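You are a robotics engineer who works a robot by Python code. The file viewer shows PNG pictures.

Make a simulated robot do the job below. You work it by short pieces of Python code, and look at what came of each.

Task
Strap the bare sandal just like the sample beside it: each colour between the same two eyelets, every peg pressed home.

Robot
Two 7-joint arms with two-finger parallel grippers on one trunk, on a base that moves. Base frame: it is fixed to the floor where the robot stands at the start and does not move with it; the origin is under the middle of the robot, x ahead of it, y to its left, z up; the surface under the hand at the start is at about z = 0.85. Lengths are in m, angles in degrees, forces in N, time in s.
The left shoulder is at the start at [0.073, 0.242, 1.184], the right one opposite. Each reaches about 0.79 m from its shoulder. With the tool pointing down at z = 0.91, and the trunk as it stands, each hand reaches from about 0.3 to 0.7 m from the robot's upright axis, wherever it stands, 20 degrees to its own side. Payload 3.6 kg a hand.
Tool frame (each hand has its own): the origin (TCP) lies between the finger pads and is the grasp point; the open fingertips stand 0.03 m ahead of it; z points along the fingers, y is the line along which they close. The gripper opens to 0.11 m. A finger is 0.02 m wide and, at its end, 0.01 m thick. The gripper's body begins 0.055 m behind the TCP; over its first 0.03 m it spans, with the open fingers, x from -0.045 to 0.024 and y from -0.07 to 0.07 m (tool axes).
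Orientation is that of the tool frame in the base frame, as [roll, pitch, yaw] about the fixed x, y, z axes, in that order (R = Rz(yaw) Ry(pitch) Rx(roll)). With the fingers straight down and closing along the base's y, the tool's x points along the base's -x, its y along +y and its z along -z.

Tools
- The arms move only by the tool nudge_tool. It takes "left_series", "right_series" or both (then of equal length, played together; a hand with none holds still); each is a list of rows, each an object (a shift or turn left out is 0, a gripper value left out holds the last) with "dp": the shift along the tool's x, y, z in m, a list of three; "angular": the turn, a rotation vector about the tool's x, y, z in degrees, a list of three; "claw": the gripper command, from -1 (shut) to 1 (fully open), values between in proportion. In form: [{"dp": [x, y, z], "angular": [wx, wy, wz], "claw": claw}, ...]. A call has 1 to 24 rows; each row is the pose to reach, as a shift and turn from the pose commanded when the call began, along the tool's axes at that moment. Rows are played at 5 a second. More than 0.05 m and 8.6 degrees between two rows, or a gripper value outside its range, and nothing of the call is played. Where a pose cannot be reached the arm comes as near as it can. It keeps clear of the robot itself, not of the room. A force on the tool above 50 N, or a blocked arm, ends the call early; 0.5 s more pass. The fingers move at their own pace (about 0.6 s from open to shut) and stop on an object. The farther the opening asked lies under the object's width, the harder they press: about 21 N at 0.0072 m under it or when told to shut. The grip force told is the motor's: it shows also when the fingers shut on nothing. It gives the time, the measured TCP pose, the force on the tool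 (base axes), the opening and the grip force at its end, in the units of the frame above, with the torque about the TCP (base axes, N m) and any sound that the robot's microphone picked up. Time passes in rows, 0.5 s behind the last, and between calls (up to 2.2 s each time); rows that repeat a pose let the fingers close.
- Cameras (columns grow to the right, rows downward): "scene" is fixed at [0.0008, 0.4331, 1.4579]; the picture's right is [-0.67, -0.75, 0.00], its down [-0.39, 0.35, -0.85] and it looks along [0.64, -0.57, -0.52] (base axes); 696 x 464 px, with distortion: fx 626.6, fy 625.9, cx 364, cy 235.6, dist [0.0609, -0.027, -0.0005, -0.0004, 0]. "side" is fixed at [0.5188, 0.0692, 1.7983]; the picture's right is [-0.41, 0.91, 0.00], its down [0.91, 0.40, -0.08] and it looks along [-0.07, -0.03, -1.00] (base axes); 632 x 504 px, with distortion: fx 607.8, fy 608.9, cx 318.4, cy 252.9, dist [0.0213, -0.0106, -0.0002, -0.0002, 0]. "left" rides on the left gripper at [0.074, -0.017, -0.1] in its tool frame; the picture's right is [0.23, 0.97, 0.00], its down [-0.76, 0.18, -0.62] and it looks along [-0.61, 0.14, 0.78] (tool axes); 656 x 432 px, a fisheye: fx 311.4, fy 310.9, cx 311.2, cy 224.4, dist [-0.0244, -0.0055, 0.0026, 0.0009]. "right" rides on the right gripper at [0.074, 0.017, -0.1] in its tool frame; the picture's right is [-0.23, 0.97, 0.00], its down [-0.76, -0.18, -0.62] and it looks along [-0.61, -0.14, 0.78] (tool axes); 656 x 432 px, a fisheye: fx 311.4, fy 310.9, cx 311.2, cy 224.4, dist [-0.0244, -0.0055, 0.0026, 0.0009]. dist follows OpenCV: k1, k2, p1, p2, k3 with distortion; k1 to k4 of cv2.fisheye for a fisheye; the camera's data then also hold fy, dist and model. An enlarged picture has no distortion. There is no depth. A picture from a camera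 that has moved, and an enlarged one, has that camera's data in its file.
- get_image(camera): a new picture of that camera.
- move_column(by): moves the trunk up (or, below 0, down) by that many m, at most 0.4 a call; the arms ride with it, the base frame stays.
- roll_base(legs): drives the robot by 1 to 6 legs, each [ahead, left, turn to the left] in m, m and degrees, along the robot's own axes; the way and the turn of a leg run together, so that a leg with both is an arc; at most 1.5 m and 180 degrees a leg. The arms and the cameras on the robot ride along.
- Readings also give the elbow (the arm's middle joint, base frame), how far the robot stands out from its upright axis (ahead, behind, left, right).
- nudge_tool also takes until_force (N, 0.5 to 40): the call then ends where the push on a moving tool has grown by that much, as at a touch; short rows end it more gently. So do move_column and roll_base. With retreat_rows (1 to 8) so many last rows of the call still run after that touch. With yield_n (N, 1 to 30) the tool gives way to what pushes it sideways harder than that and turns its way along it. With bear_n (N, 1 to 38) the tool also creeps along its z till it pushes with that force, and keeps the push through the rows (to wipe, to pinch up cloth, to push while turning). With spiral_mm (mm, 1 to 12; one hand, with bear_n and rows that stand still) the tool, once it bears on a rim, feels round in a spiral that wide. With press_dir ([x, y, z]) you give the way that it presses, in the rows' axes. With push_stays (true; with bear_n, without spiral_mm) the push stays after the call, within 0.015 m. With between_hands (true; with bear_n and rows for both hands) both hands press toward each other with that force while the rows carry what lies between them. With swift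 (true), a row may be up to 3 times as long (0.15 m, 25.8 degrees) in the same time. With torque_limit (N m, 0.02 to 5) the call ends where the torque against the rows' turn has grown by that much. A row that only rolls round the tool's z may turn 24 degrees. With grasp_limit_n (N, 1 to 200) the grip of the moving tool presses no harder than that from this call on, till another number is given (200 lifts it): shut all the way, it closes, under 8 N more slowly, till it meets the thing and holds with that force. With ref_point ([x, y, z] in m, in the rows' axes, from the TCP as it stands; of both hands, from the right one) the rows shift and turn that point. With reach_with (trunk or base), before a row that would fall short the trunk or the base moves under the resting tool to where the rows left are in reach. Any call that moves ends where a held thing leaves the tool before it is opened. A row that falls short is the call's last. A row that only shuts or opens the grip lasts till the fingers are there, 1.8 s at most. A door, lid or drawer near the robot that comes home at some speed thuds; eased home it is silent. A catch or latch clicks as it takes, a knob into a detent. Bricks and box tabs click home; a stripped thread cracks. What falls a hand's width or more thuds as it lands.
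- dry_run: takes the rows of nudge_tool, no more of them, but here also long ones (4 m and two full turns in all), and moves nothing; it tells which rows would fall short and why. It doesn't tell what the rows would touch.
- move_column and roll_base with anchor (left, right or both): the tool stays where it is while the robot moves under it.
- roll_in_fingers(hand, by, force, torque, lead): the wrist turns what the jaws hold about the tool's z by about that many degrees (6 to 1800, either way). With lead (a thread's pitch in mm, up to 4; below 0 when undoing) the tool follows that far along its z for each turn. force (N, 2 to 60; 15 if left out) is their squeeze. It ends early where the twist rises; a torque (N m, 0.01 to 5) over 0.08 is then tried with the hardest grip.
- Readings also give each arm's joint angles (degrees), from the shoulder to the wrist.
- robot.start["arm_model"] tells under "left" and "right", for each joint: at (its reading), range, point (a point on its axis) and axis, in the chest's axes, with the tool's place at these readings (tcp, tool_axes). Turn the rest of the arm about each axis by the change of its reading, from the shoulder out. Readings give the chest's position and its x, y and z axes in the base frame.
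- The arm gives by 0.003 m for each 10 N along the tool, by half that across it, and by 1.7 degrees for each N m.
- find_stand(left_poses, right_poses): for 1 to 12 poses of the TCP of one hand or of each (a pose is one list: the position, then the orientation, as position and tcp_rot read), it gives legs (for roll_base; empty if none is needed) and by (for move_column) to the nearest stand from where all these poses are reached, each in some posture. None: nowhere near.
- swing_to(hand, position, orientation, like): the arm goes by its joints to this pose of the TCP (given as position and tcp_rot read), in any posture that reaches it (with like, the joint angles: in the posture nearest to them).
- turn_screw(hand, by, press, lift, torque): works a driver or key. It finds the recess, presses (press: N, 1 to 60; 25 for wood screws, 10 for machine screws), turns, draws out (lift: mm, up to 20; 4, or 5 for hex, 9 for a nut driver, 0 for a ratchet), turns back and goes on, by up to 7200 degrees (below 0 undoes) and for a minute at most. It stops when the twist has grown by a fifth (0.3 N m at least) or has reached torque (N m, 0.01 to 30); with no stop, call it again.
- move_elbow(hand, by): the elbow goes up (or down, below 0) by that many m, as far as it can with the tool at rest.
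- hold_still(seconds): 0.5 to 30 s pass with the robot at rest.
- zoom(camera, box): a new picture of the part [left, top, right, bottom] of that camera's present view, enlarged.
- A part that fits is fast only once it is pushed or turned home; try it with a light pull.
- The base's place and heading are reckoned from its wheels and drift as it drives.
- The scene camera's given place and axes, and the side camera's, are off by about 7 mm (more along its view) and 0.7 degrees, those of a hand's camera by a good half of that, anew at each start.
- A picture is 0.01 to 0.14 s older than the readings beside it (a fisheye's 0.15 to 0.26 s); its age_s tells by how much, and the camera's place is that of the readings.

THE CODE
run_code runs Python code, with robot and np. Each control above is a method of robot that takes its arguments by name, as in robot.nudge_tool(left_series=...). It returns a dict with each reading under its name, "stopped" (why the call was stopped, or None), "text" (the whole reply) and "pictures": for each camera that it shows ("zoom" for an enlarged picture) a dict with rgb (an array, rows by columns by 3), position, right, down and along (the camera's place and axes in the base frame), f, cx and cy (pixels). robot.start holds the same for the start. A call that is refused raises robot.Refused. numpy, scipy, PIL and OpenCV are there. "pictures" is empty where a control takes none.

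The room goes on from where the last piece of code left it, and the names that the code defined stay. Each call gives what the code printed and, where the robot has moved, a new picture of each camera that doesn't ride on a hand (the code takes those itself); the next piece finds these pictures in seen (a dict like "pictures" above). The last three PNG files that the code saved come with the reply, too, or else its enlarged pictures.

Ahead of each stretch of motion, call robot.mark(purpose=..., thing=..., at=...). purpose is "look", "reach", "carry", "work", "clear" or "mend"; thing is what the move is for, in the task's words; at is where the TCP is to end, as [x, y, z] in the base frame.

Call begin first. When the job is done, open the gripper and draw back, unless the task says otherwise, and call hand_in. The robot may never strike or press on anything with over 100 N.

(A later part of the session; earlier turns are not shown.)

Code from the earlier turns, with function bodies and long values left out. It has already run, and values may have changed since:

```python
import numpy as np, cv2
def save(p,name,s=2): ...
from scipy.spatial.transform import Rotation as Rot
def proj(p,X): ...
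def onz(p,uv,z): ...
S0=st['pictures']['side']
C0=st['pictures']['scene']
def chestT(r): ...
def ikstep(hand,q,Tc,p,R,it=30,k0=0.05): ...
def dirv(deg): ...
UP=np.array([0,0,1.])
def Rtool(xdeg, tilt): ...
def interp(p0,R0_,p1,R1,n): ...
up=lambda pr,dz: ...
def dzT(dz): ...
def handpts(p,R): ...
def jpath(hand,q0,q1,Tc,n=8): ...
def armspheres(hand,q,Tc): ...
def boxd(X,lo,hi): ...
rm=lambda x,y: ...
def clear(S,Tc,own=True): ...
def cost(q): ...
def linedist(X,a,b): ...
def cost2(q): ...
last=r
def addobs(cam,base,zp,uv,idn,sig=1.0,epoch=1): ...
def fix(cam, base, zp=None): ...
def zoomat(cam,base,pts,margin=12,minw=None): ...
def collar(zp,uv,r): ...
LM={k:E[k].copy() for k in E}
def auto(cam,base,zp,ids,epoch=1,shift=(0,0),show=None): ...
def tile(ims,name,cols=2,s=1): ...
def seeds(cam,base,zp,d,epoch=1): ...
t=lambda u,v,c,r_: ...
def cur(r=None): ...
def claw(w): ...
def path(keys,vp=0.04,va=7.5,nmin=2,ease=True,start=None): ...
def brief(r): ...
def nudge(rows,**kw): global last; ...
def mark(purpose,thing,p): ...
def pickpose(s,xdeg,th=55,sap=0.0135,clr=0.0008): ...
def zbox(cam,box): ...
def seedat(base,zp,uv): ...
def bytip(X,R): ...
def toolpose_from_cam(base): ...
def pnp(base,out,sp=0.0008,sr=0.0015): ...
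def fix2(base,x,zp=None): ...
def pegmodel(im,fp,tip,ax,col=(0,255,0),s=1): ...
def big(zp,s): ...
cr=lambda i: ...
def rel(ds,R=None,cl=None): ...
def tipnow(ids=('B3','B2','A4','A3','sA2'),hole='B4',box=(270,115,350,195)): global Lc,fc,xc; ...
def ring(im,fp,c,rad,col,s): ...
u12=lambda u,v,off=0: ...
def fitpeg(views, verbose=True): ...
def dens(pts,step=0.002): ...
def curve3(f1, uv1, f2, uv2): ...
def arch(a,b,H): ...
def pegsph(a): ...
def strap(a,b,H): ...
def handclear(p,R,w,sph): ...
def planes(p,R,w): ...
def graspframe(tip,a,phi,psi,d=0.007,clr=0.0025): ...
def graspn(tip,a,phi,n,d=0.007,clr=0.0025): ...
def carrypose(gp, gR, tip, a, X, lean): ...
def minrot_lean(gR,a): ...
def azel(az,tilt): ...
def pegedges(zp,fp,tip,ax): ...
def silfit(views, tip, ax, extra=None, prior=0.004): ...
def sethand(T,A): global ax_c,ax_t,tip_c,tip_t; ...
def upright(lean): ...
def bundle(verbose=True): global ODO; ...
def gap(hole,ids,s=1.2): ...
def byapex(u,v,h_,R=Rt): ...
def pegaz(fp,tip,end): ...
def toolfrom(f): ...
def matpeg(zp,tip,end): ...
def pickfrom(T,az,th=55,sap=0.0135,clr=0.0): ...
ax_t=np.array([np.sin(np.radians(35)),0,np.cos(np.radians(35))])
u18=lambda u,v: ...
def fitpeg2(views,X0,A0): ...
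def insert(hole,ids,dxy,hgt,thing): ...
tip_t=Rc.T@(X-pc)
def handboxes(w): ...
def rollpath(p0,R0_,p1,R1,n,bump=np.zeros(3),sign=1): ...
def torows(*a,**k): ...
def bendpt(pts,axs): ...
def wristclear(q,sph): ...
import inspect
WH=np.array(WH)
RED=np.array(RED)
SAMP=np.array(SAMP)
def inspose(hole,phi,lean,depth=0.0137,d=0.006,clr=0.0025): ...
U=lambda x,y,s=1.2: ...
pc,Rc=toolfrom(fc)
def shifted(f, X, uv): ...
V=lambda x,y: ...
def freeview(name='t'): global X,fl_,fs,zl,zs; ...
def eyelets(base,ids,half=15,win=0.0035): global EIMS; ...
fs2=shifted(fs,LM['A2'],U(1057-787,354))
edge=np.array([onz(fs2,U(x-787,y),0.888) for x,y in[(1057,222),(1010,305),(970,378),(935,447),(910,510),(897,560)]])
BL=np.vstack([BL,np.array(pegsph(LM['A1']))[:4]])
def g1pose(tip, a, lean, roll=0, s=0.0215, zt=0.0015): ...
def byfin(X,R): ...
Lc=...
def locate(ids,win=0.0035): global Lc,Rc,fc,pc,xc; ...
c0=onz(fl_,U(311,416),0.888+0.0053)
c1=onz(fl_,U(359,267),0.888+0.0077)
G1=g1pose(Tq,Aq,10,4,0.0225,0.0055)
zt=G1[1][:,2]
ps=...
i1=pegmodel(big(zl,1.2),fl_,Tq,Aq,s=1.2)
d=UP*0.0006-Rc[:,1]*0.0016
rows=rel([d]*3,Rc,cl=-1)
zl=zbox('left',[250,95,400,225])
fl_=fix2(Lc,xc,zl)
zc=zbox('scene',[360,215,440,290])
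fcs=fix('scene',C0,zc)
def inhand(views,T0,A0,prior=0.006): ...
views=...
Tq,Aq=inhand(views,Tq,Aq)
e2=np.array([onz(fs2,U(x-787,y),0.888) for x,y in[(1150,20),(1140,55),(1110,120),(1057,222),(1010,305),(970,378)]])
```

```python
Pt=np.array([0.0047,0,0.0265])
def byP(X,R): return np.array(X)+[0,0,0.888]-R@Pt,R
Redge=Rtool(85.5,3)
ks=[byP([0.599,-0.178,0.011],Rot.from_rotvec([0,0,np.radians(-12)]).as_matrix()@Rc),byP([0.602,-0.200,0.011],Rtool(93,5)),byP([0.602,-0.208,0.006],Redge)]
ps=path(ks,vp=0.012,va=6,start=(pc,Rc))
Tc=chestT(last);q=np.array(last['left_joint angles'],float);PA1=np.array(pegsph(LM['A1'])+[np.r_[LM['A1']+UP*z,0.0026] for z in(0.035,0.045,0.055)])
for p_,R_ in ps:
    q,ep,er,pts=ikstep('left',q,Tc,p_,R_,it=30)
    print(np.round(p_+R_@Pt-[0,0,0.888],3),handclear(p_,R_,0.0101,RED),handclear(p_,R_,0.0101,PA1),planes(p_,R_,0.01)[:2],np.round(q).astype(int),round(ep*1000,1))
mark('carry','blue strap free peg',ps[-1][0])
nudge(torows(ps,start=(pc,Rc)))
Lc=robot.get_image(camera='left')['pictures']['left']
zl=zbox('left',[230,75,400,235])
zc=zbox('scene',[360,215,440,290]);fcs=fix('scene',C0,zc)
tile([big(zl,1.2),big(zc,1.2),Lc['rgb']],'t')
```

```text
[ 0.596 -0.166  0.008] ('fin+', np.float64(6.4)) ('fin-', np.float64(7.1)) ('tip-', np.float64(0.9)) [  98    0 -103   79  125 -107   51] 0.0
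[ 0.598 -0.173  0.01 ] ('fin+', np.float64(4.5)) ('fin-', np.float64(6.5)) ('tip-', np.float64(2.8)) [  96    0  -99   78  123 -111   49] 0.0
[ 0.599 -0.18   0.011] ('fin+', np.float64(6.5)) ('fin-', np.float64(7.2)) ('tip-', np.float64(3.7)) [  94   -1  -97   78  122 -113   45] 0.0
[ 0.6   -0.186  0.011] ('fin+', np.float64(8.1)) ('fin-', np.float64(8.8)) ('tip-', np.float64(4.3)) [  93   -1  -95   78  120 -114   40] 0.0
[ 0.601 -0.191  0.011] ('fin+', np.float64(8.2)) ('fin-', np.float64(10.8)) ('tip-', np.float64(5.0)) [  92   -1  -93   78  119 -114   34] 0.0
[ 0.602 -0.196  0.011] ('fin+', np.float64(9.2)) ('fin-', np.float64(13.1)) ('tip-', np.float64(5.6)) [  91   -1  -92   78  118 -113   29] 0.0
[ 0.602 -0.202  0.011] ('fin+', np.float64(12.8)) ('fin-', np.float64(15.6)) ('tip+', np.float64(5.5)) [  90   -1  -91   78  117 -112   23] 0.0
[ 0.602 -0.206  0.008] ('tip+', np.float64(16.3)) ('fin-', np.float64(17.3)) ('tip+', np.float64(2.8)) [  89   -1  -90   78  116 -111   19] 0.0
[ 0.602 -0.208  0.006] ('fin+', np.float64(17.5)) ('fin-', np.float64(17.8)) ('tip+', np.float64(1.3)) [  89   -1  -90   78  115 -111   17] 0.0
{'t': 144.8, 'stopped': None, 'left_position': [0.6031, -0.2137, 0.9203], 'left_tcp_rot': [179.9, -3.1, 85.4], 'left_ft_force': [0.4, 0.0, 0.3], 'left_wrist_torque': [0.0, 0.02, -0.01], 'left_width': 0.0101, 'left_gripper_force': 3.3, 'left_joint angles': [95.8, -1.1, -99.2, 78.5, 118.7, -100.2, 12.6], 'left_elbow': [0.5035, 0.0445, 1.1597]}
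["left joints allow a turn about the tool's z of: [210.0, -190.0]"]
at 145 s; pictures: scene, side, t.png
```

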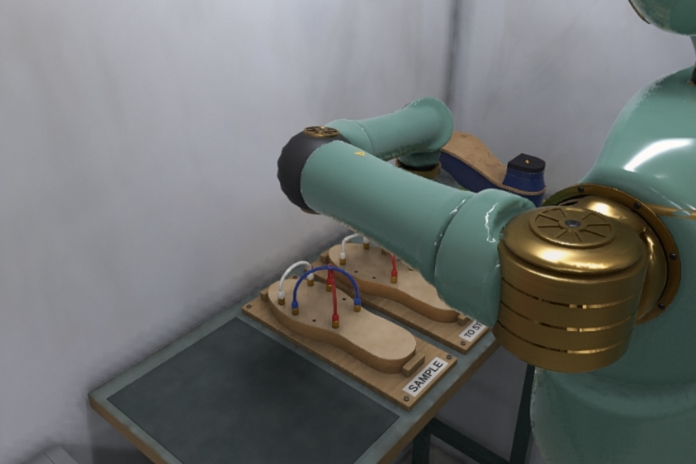

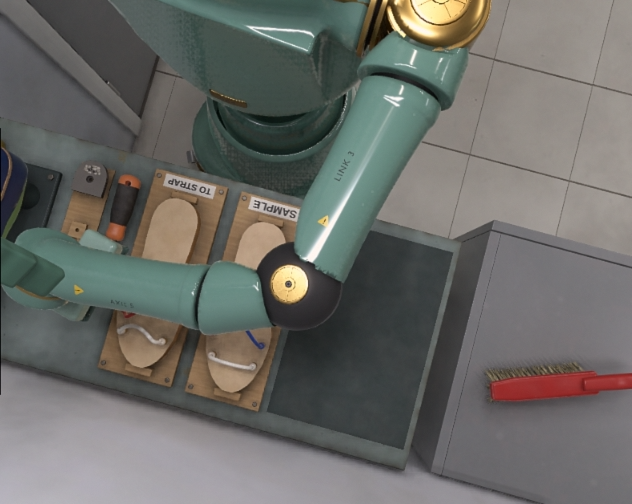

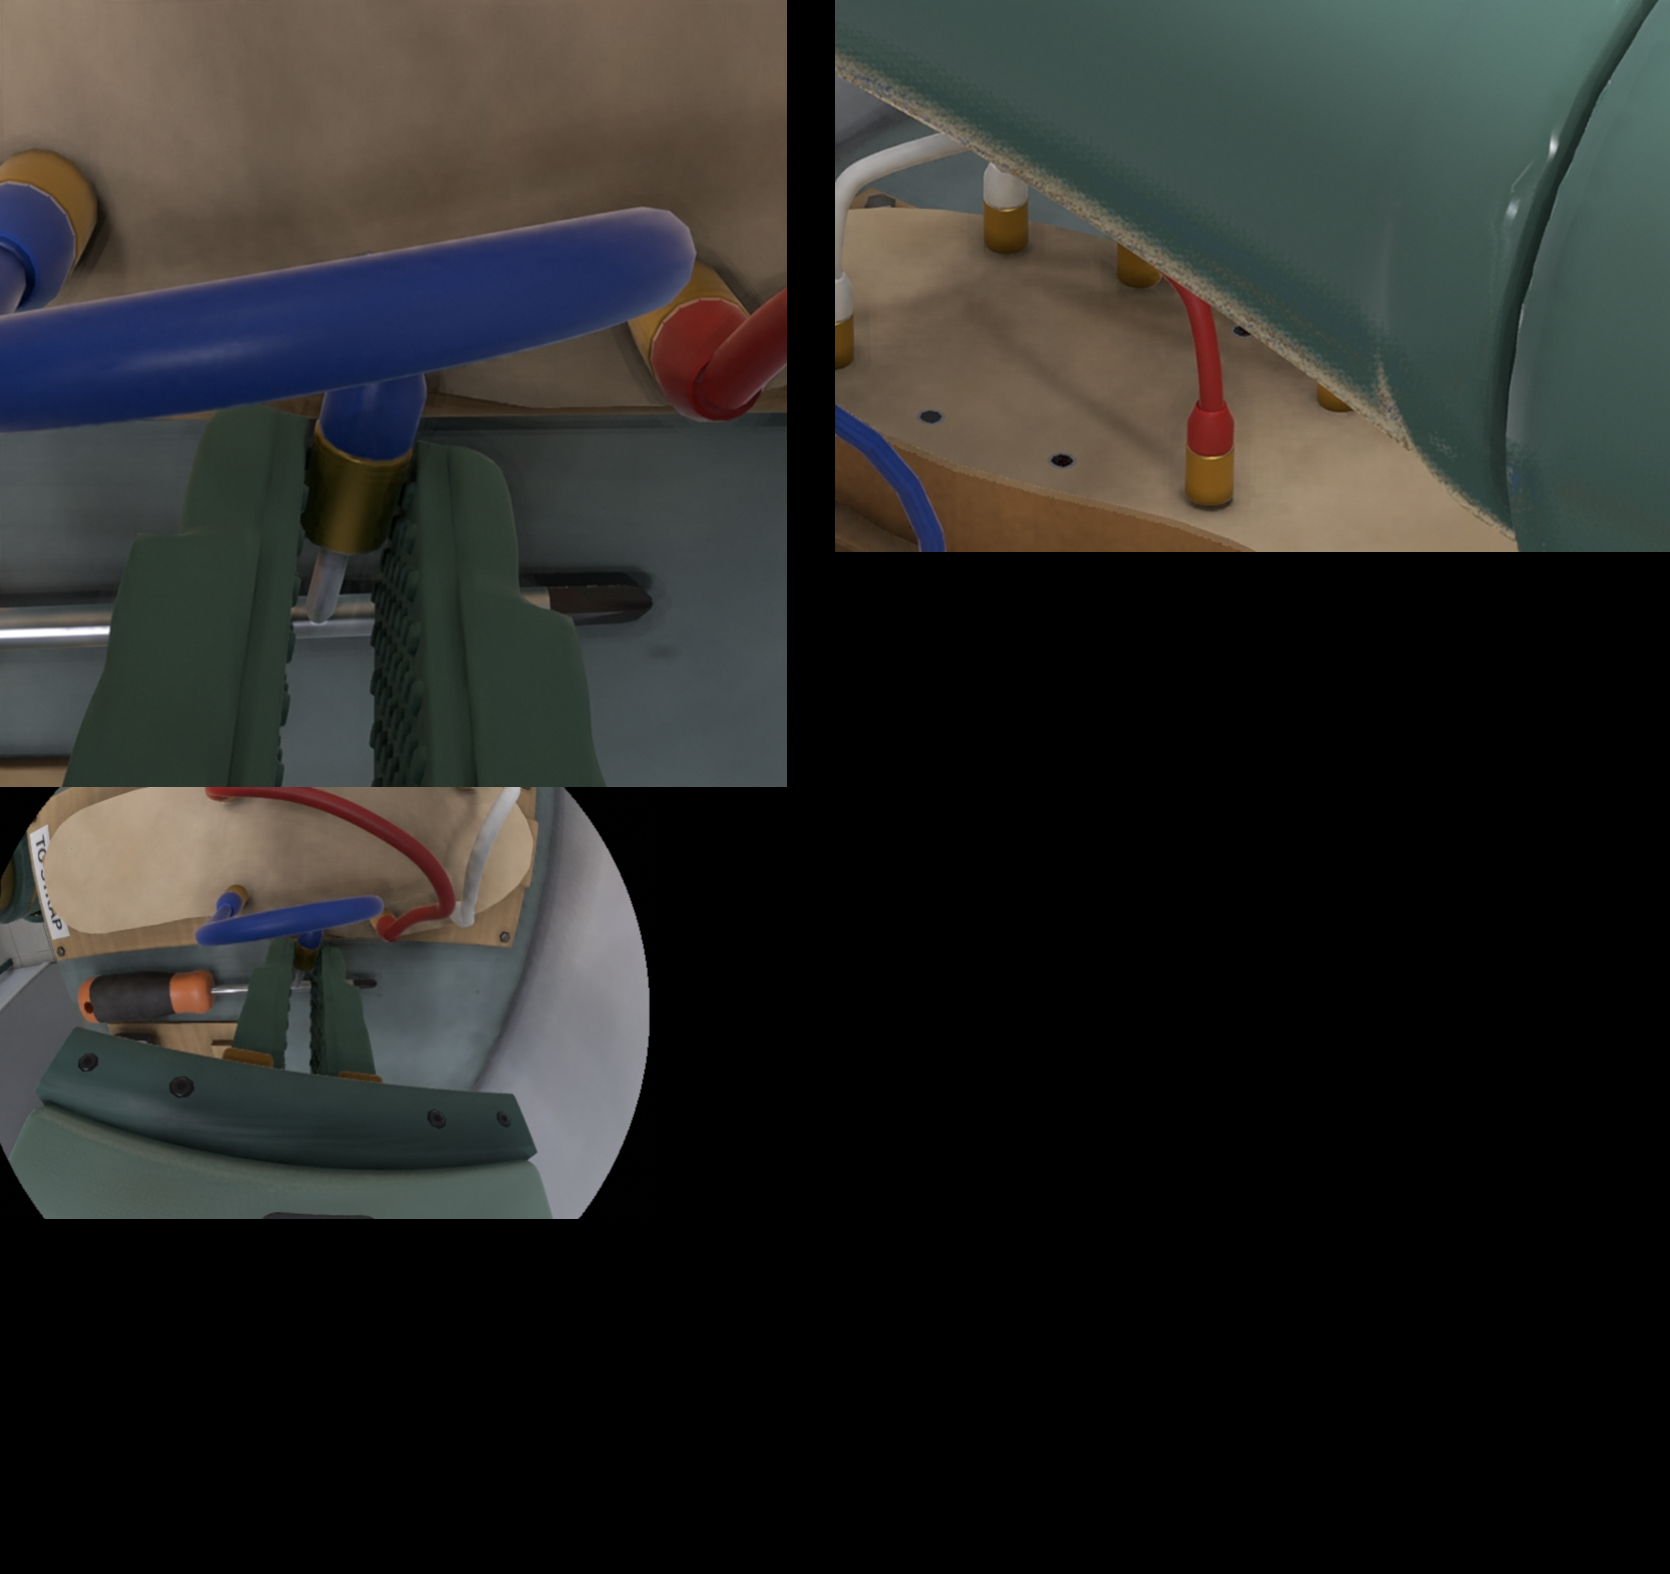

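```python
zl=zbox('left',[205,80,415,200]);f_=fix('left',Lc,zl);i1=big(zl,2)
for k in('A1','A3'):
    for hg in(0,0.012): ring(i1,f_,LM[k]+UP*hg,0.0052,(0,255,0),2)
ring(i1,f_,LM['A2'],0.003,(0,255,0),2)
for u_ in proj(f_,np.vstack([edge,e2])): cv2.circle(i1,(int((u_[0]+.5)*2),int((u_[1]+.5)*2)),3,(0,255,255),-1)
pr,Rr=toolfrom(fix('left',Lc));i1=pegmodel(i1,f_,pr+Rr@tip_t,Rr@ax_t,s=2,col=(255,0,255))
save(i1,'t',1);print(pr+Rr@Pt-[0,0,0.888])
```

```text
[ 0.6022 -0.2071  0.0071]
at 145 s; pictures: t.png
```

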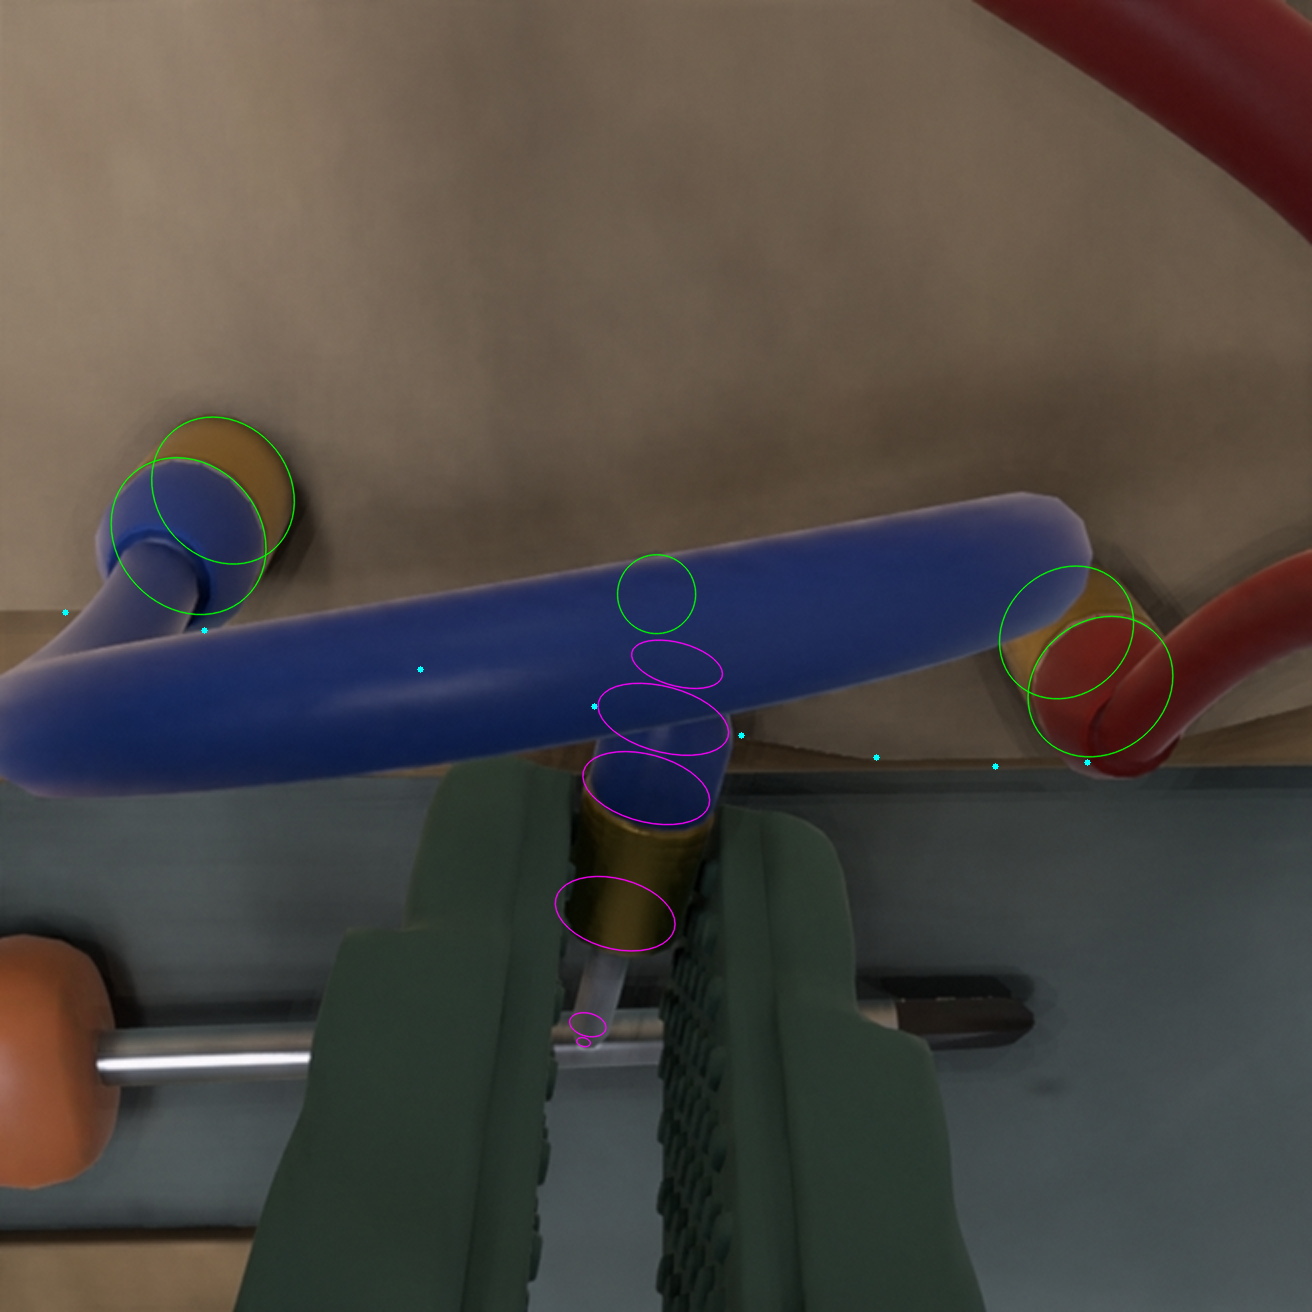

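```python
mark('work','blue strap free peg',pr-UP*0.014)
nudge(rel([(0,0,z) for z in np.linspace(-0.002,-0.014,9)],Rr),until_force=6)
Lc=robot.get_image(camera='left')['pictures']['left']
zl=zbox('left',[235,85,395,225]);f_=fix('left',Lc,zl);i1=big(zl,1.5)
for k in('A1','A3'):
    for hg in(0,0.012): ring(i1,f_,LM[k]+UP*hg,0.0052,(0,255,0),1.5)
pr,Rr=toolfrom(fix('left',Lc));print(pr+Rr@Pt-[0,0,0.888])
tile([i1,Lc['rgb']],'t')
```

```text
{'t': 146.8, 'stopped': None, 'left_position': [0.6014, -0.2151, 0.9072], 'left_tcp_rot': [179.9, -3.0, 85.4], 'left_ft_force': [-0.9, 0.4, 2.2], 'left_wrist_torque': [-0.01, 0.01, 0.05], 'left_width': 0.01, 'left_gripper_force': 3.6, 'left_joint angles': [94.3, -1.5, -99.7, 77.6, 117.0, -99.3, 11.9], 'left_elbow': [0.5035, 0.0432, 1.1528]}
["left joints allow a turn about the tool's z of: [200.0, -190.0]"]
[ 0.6026 -0.2076 -0.0066]
at 147 s; pictures: scene, side, t.png
```

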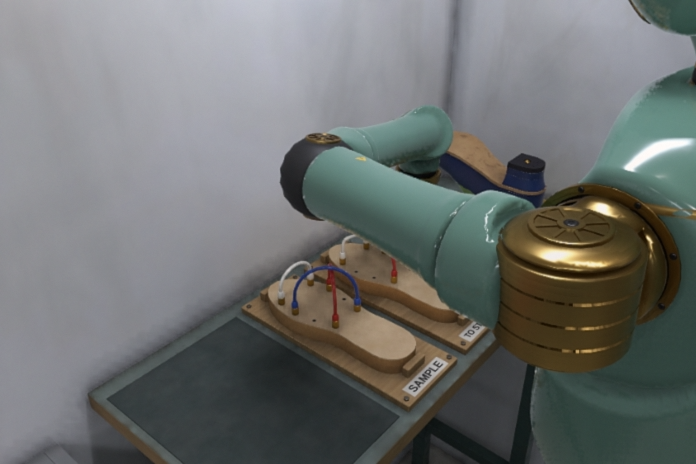

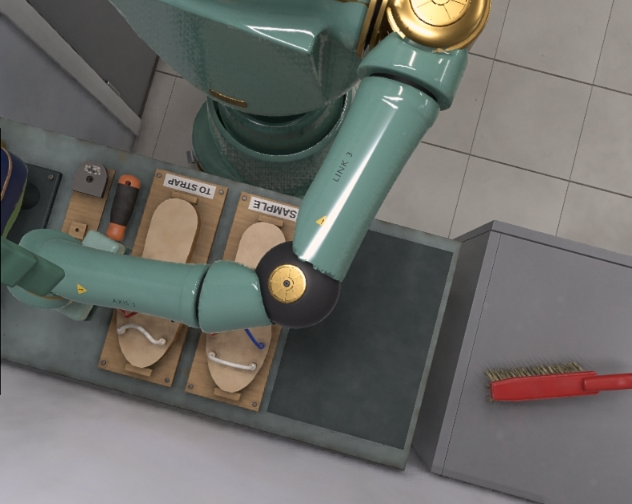

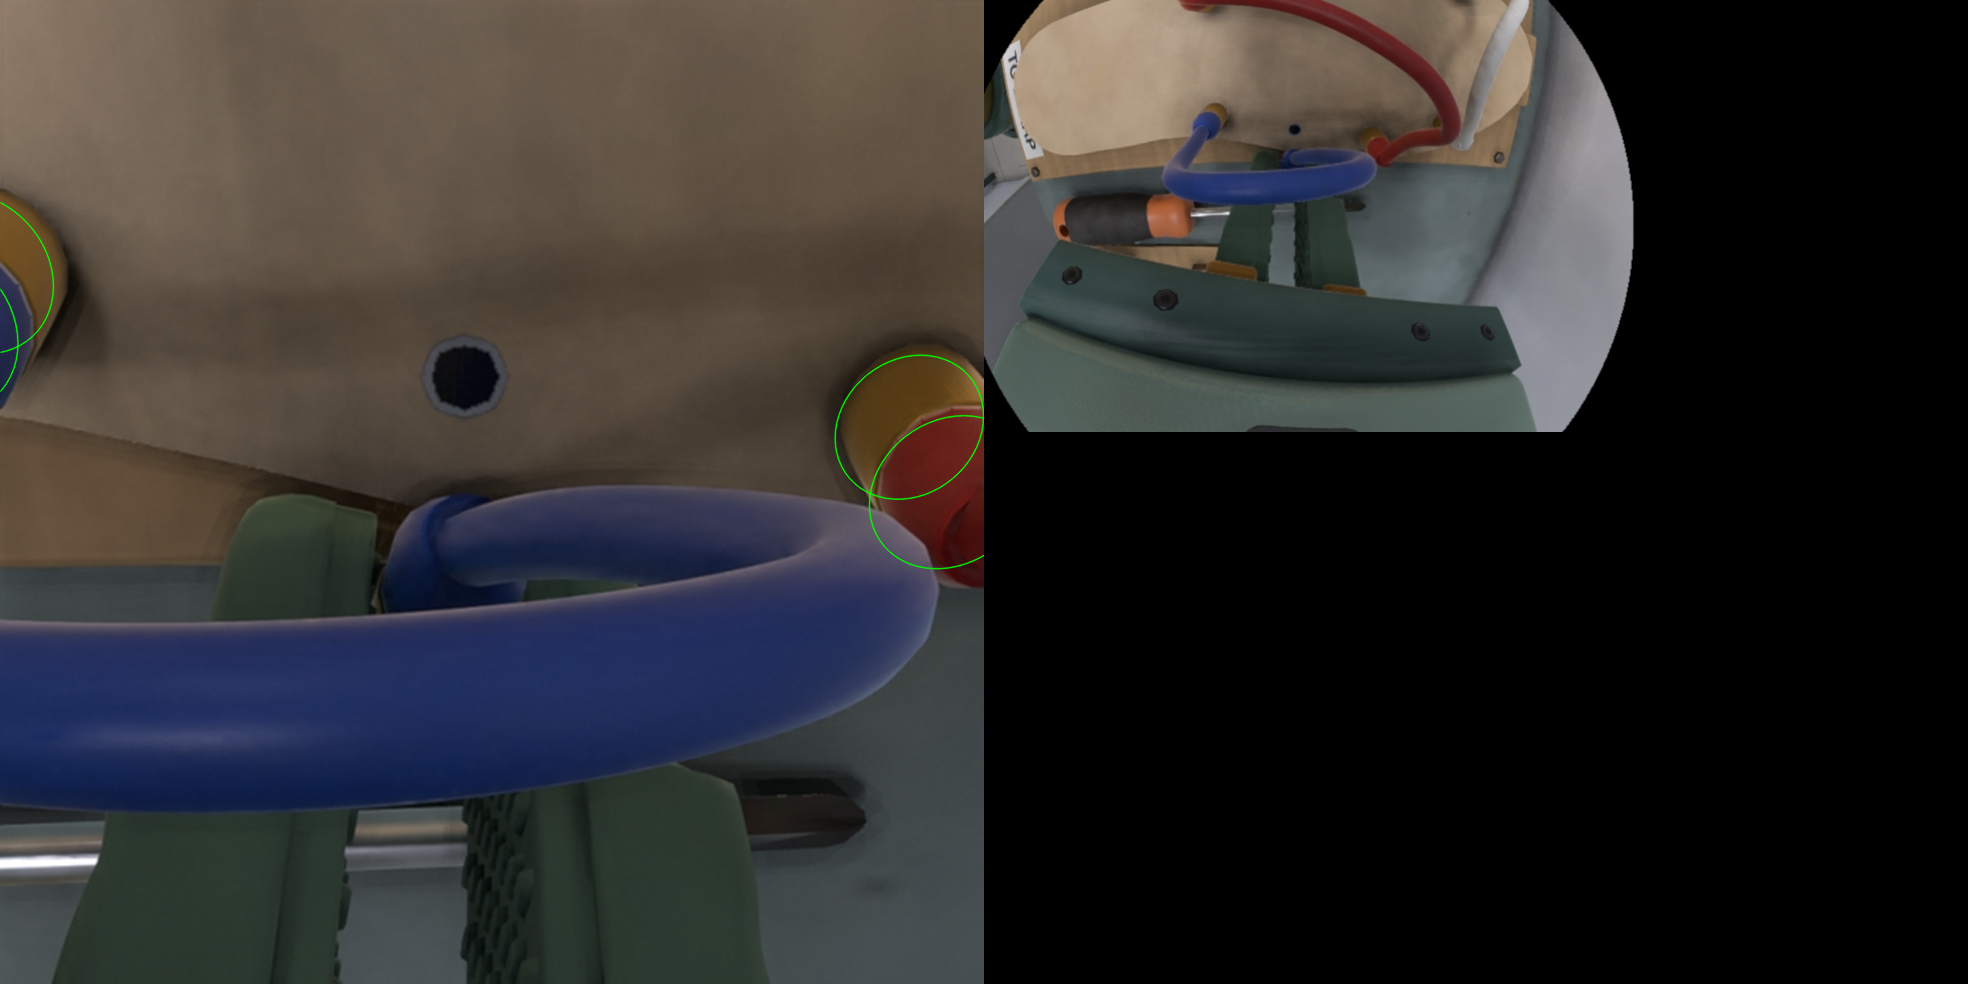

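```python
locate(['A2'],0.005)
zl=zbox('left',[275,125,345,195]);fl_=fix2(Lc,xc,zl)
zw=zbox('left',[205,100,305,200]);fw=fix2(Lc,xc,zw)
tile([big(zl,1.2),big(zw,1.2)],'t')
print(pc+Rc@Pt-[0,0,0.888])
def b3pose(phi,cam,depth=0.0137,tilt=0,sP=0.019,P=Pt):
    R=Rtool(cam,-(phi+tilt*(1 if phi<0 else -1)));a=R@np.array([np.sin(np.radians(phi)),0,np.cos(np.radians(phi))])
    return LM['B3']-UP*depth-a*sP-R@P,R
for phi in(-20,-15,-10,-5,0):
    s_=''
    for cam in range(50,240,10):
        p_,R_=b3pose(phi,cam)
        cl=[handclear(p_,R_,0.0095,x_) for x_ in(SAMP,WH,RED)];j=int(np.argmin([c_[1] for c_ in cl]))
        s_+=' %3d%s'%(cl[j][1],'SWR'[j])
    print('%4d'%phi,s_,planes(p_,R_,0.01)[:2])
print('    ',''.join(' %4d'%l for l in range(50,240,10)))
```

```text
pnp [-0.49 -0.55  0.15] [-0.05  0.04 -0.02] res 0.0
tool by camera [ 0.6015 -0.2144  0.9078] reading [0.6014, -0.2151, 0.9072]
[ 0.602  -0.2083 -0.0064]
 -20   -2R  -2R  -2R  -2R  -2R  -2W  -2W  -2W  -2W  -2W  -2W  -2W  -2W  -2W  -2W  -2W  -2W  -2W   0W ('tip+', np.float64(-3.4))
 -15   -2R   0R   2R   1R  -1R  -2W  -2W  -2W  -2W  -1W   0W   0W  -2W  -2W  -2W  -2W  -2W   0W   0W ('tip+', np.float64(-2.3))
 -10    2R   4R   7R   4W   0W  -1W  -2W  -1W   0W   0W   2W   3W   0W  -1W  -2W  -1W   0W   0W   0W ('tip+', np.float64(-1.1))
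  -5    6R   8W   7W   4W   2W   0W   0W   1W   2W   1W   4W   7W   4W   2W   0W   0W   1W   2W   1W ('tip+', np.float64(0.1))
   0    7W   8W   7W   5W   3W   3W   3W   4W   2W   3W   7W   9W   8W   5W   4W   3W   3W   4W   3W ('tip+', np.float64(1.4))
        50   60   70   80   90  100  110  120  130  140  150  160  170  180  190  200  210  220  230
at 147 s; pictures: t.png
```

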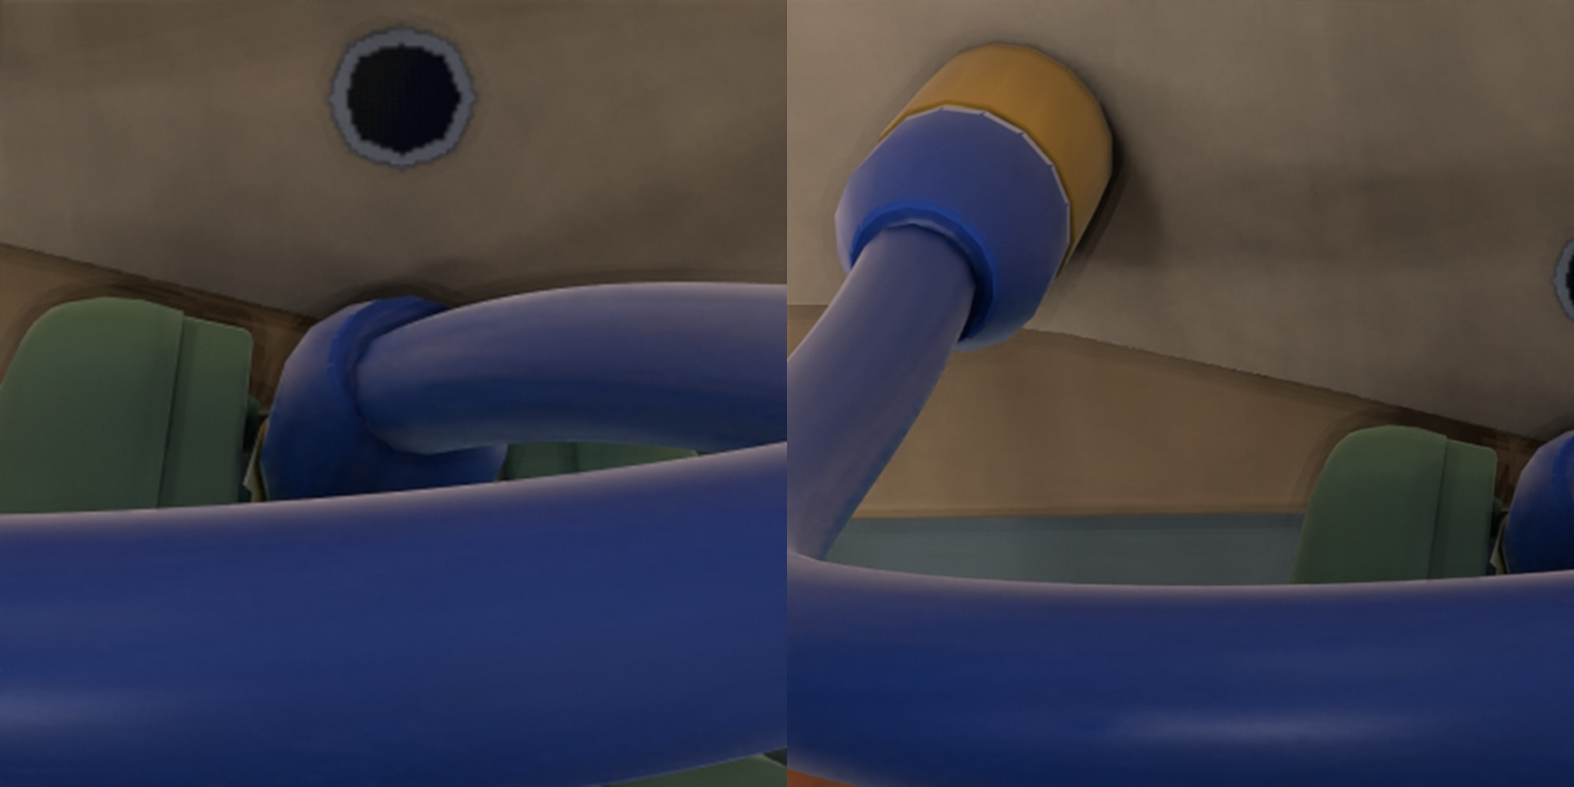

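```python
fsb=shifted(fix('side',S0,zbox('side',[112,252,176,312])),LM['A2'],U(1057-787,354))
for z_ in(0.858,0.862,0.865,0.868):
    a_=[onz(fsb,U(x-787,y),z_) for x,y in[(1042,0),(866,604)]];b_=onz(fw,U(1150-787,515),z_);u=(a_[1]-a_[0])/np.linalg.norm(a_[1]-a_[0])
    print(z_,np.round(b_,4),round(np.cross(u,b_-a_[0])[2]*1000,2))
print('edge by hand cam',onz(fl_,U(150,277),0.888),onz(fl_,U(300,313),0.888))
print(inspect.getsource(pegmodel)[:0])
ims=[]
for phi,dz in((-32,-0.001),(-42,-0.002)):
    a=np.array([np.sin(np.radians(phi)),0,np.cos(np.radians(phi))]);T_=pc+Rc@(Pt+[0,0,dz]+a*0.019);ims.append(pegmodel(big(zl,1.2),fl_,T_,Rc@a,s=1.2))
tile(ims,'t')
```

```text
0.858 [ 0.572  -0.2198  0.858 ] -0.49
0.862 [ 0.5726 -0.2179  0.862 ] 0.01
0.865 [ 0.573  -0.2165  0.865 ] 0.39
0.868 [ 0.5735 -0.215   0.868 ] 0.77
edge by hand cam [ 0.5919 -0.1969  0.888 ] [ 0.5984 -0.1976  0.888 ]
at 147 s; pictures: t.png
```

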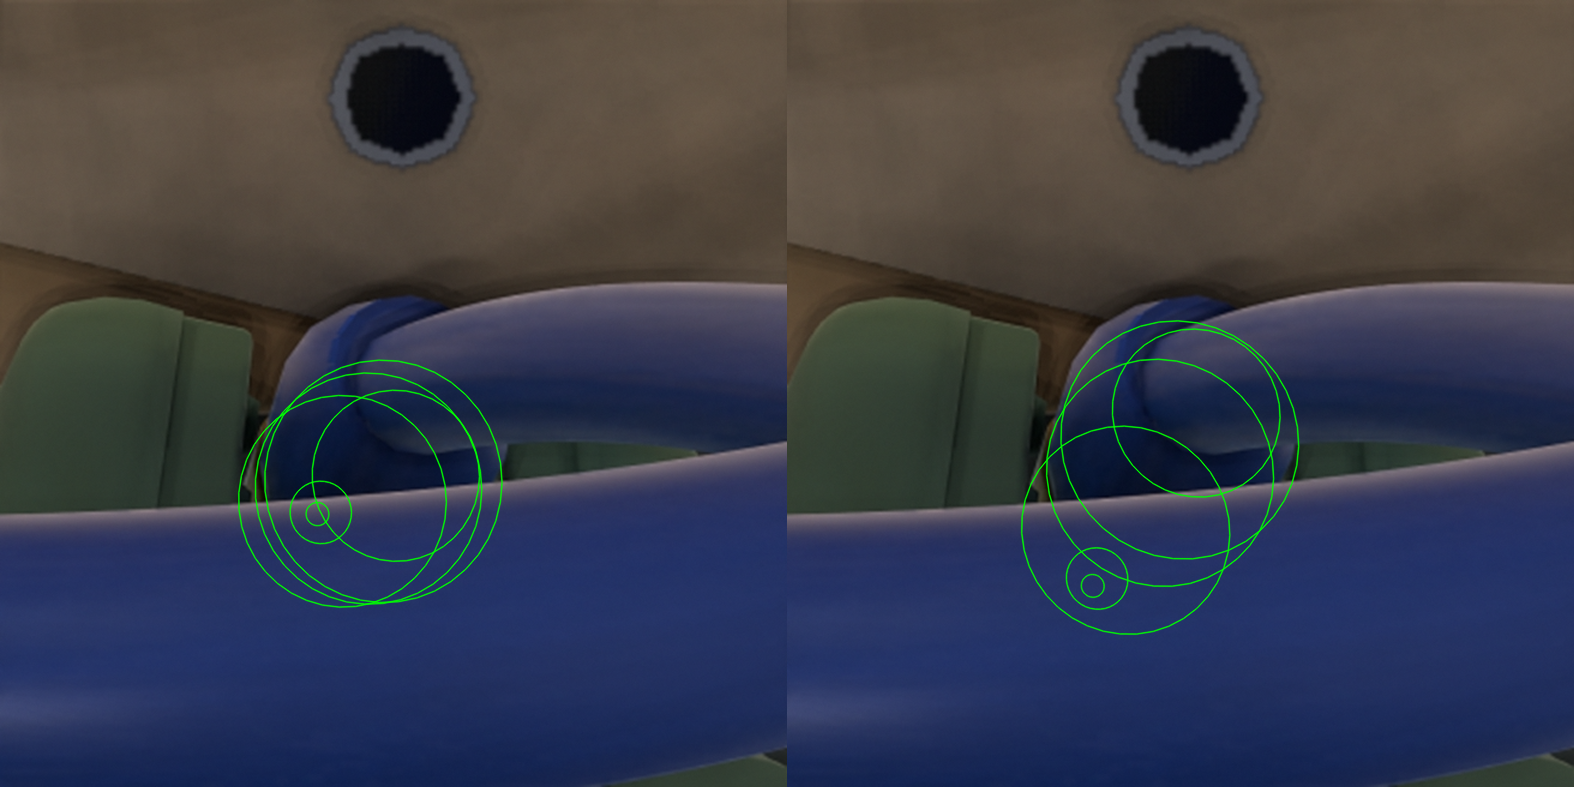

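```python
zl=zbox('left',[290,140,330,180]);fl_=fix2(Lc,xc,zl)
im=big(zl,1.5).astype(np.float32);im=np.clip((im/255)**0.6*255,0,255).astype(np.uint8);save(im,'t',1)
print(last['left_ft_force'])
```

```text
[-0.9, 0.4, 2.2]
at 147 s; pictures: t.png
```

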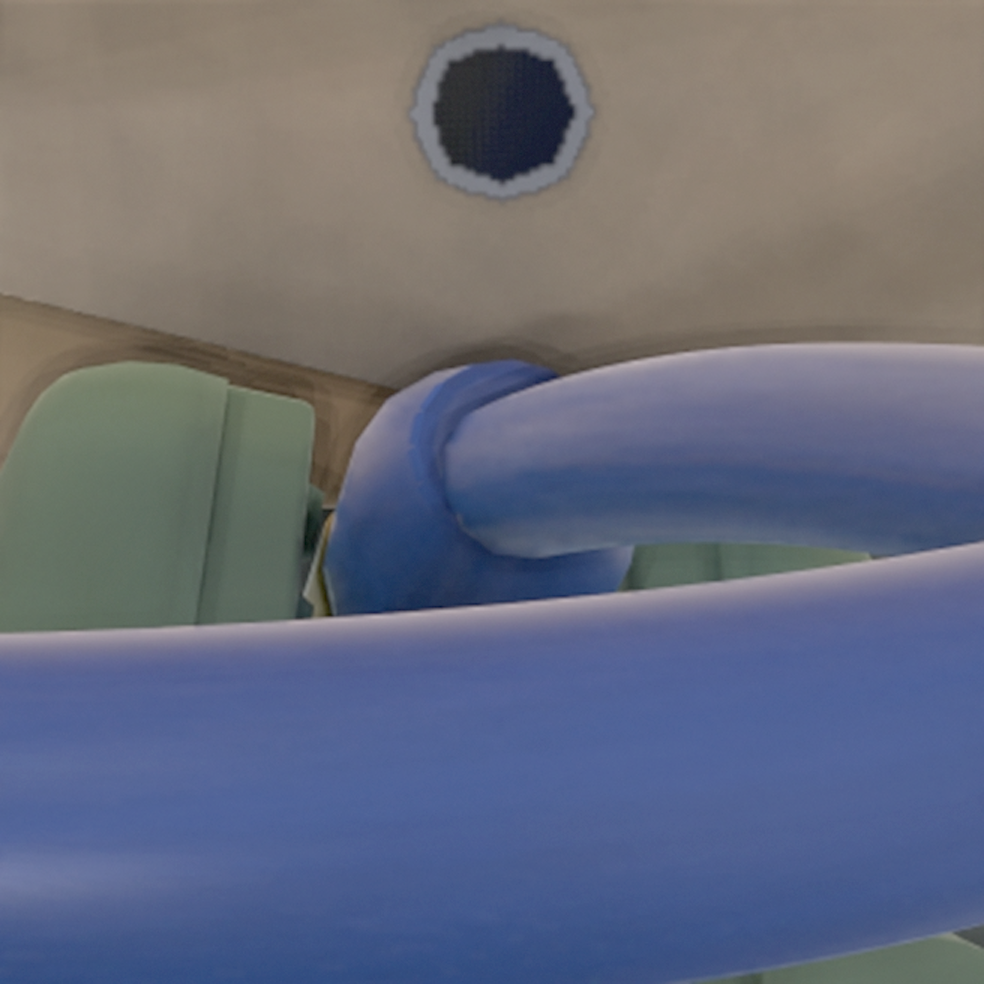

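```python
E0=np.array([0.6,-0.1977,0.888]);Ed=dirv(-5.5)
views=[(fl_,[('ring',0.0362,0.0033,V(412,440)),('ring',0.0362,0.0033,V(500,361)),('ring',0.0362,0.0033,V(440,385)),('ring',0.0318,0.005,V(357,445)),('ring',0.0318,0.005,V(400,393)),('side',0,0.005,V(630,565)),('side',0,0.005,V(340,500)),('ring',0.0257,0.0052,V(330,520)),('side',0,0.0052,V(305,595))])]
def ex(t,a):
    n=np.cross(a,Ed);n/=np.linalg.norm(n)
    return [(Rc.T@(t-a*0.02-pc))[1]/0.0004,(Rc.T@a)[1]/0.015,(abs((t-E0)@n)-0.0049)/0.0004]
a=np.array([np.sin(np.radians(-46)),0,np.cos(np.radians(-46))])
Tq,Aq=silfit(views,pc+Rc@(Pt+[0,0,-0.003]+a*0.019),Rc@a,extra=ex,prior=0.006)
sethand(Tq,Aq);print('tip_t',np.round(tip_t*1000,1),'phi %.1f'%np.degrees(np.arctan2(ax_t[0],ax_t[2])),'collar mid',np.round((tip_t-ax_t*0.0197)*1000,1),'contact s',(Tq-E0)@Aq)
save(pegmodel(im.copy(),fl_,Tq,Aq,s=1.5),'t',0.8)
```

```text
tip [ 0.601  -0.2236  0.872 ] axis [-0.0503 -0.7547 -0.6542] az -93.8 tilt 49.1 res [ 0.2  0.3  0.1  0.1  0.5 -0.7 -0.6  0.4 -0.   0.   0.6 -0.5]
tip_t [-11.2   0.2  35.3] phi -52.2 collar mid [ 4.4  0.  23.2] contact s 0.030023444683608968
at 147 s; pictures: t.png
```

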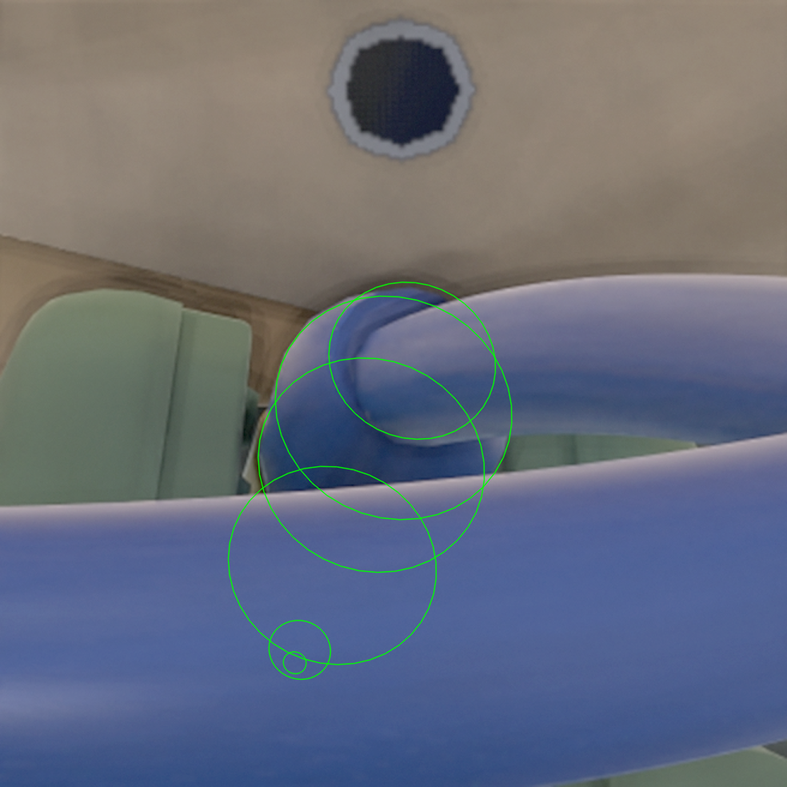

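```python
nE=dirv(84.5)
def gapE(p,R): return [round(-((p+R@np.array([0.01,y,z])-E0)@nE)*1000,1) for y in(-0.0155,0.0155) for z in(0.03,0.013)]
print(gapE(pc,Rc))
g_=min(gapE(pc,Rc))/1000-0.0012
mark('work','blue strap free peg',pc+nE*g_-UP*0.0062)
nudge(rel([nE*g_*min(1,t*1.6)-UP*0.0062*t for t in np.linspace(0.15,1,7)],Rc),until_force=7)
locate(['A2'],0.005);print(gapE(pc,Rc),pc+Rc@np.array([-0.0006,0,0.0269])-[0,0,0.888])
zl=zbox('left',[280,135,340,195]);fl_=fix2(Lc,xc,zl)
im=big(zl,1.5).astype(np.float32);im=np.clip((im/255)**0.6*255,0,255).astype(np.uint8)
a=np.array([np.sin(np.radians(-30)),0,np.cos(np.radians(-30))])
tile([pegmodel(im.copy(),fl_,pc+Rc@(np.array([-0.0006,0,0.0269])+a*0.0137),Rc@a,s=1.5),Lc['rgb']],'t')
```

```text
[np.float64(5.1), np.float64(6.0), np.float64(4.6), np.float64(5.5)]
{'t': 148.7, 'stopped': None, 'left_position': [0.6033, -0.2101, 0.9015], 'left_tcp_rot': [179.9, -3.0, 85.4], 'left_ft_force': [-0.4, 0.3, 3.3], 'left_wrist_torque': [0.02, 0.03, -0.01], 'left_width': 0.01, 'left_gripper_force': 3.7, 'left_joint angles': [93.5, -1.0, -99.9, 77.7, 116.0, -98.7, 11.5], 'left_elbow': [0.5035, 0.0462, 1.1424]}
["left joints allow a turn about the tool's z of: [190.0, -190.0]"]
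pnp [-0.2   0.02 -0.02] [ 0.    0.02 -0.01] res 0.0
tool by camera [ 0.6016 -0.2107  0.901 ] reading [0.6033, -0.2101, 0.9015]
[np.float64(1.5), np.float64(2.4), np.float64(1.0), np.float64(1.8)] [ 0.6017 -0.2099 -0.0139]
at 149 s; pictures: scene, side, t.png
```

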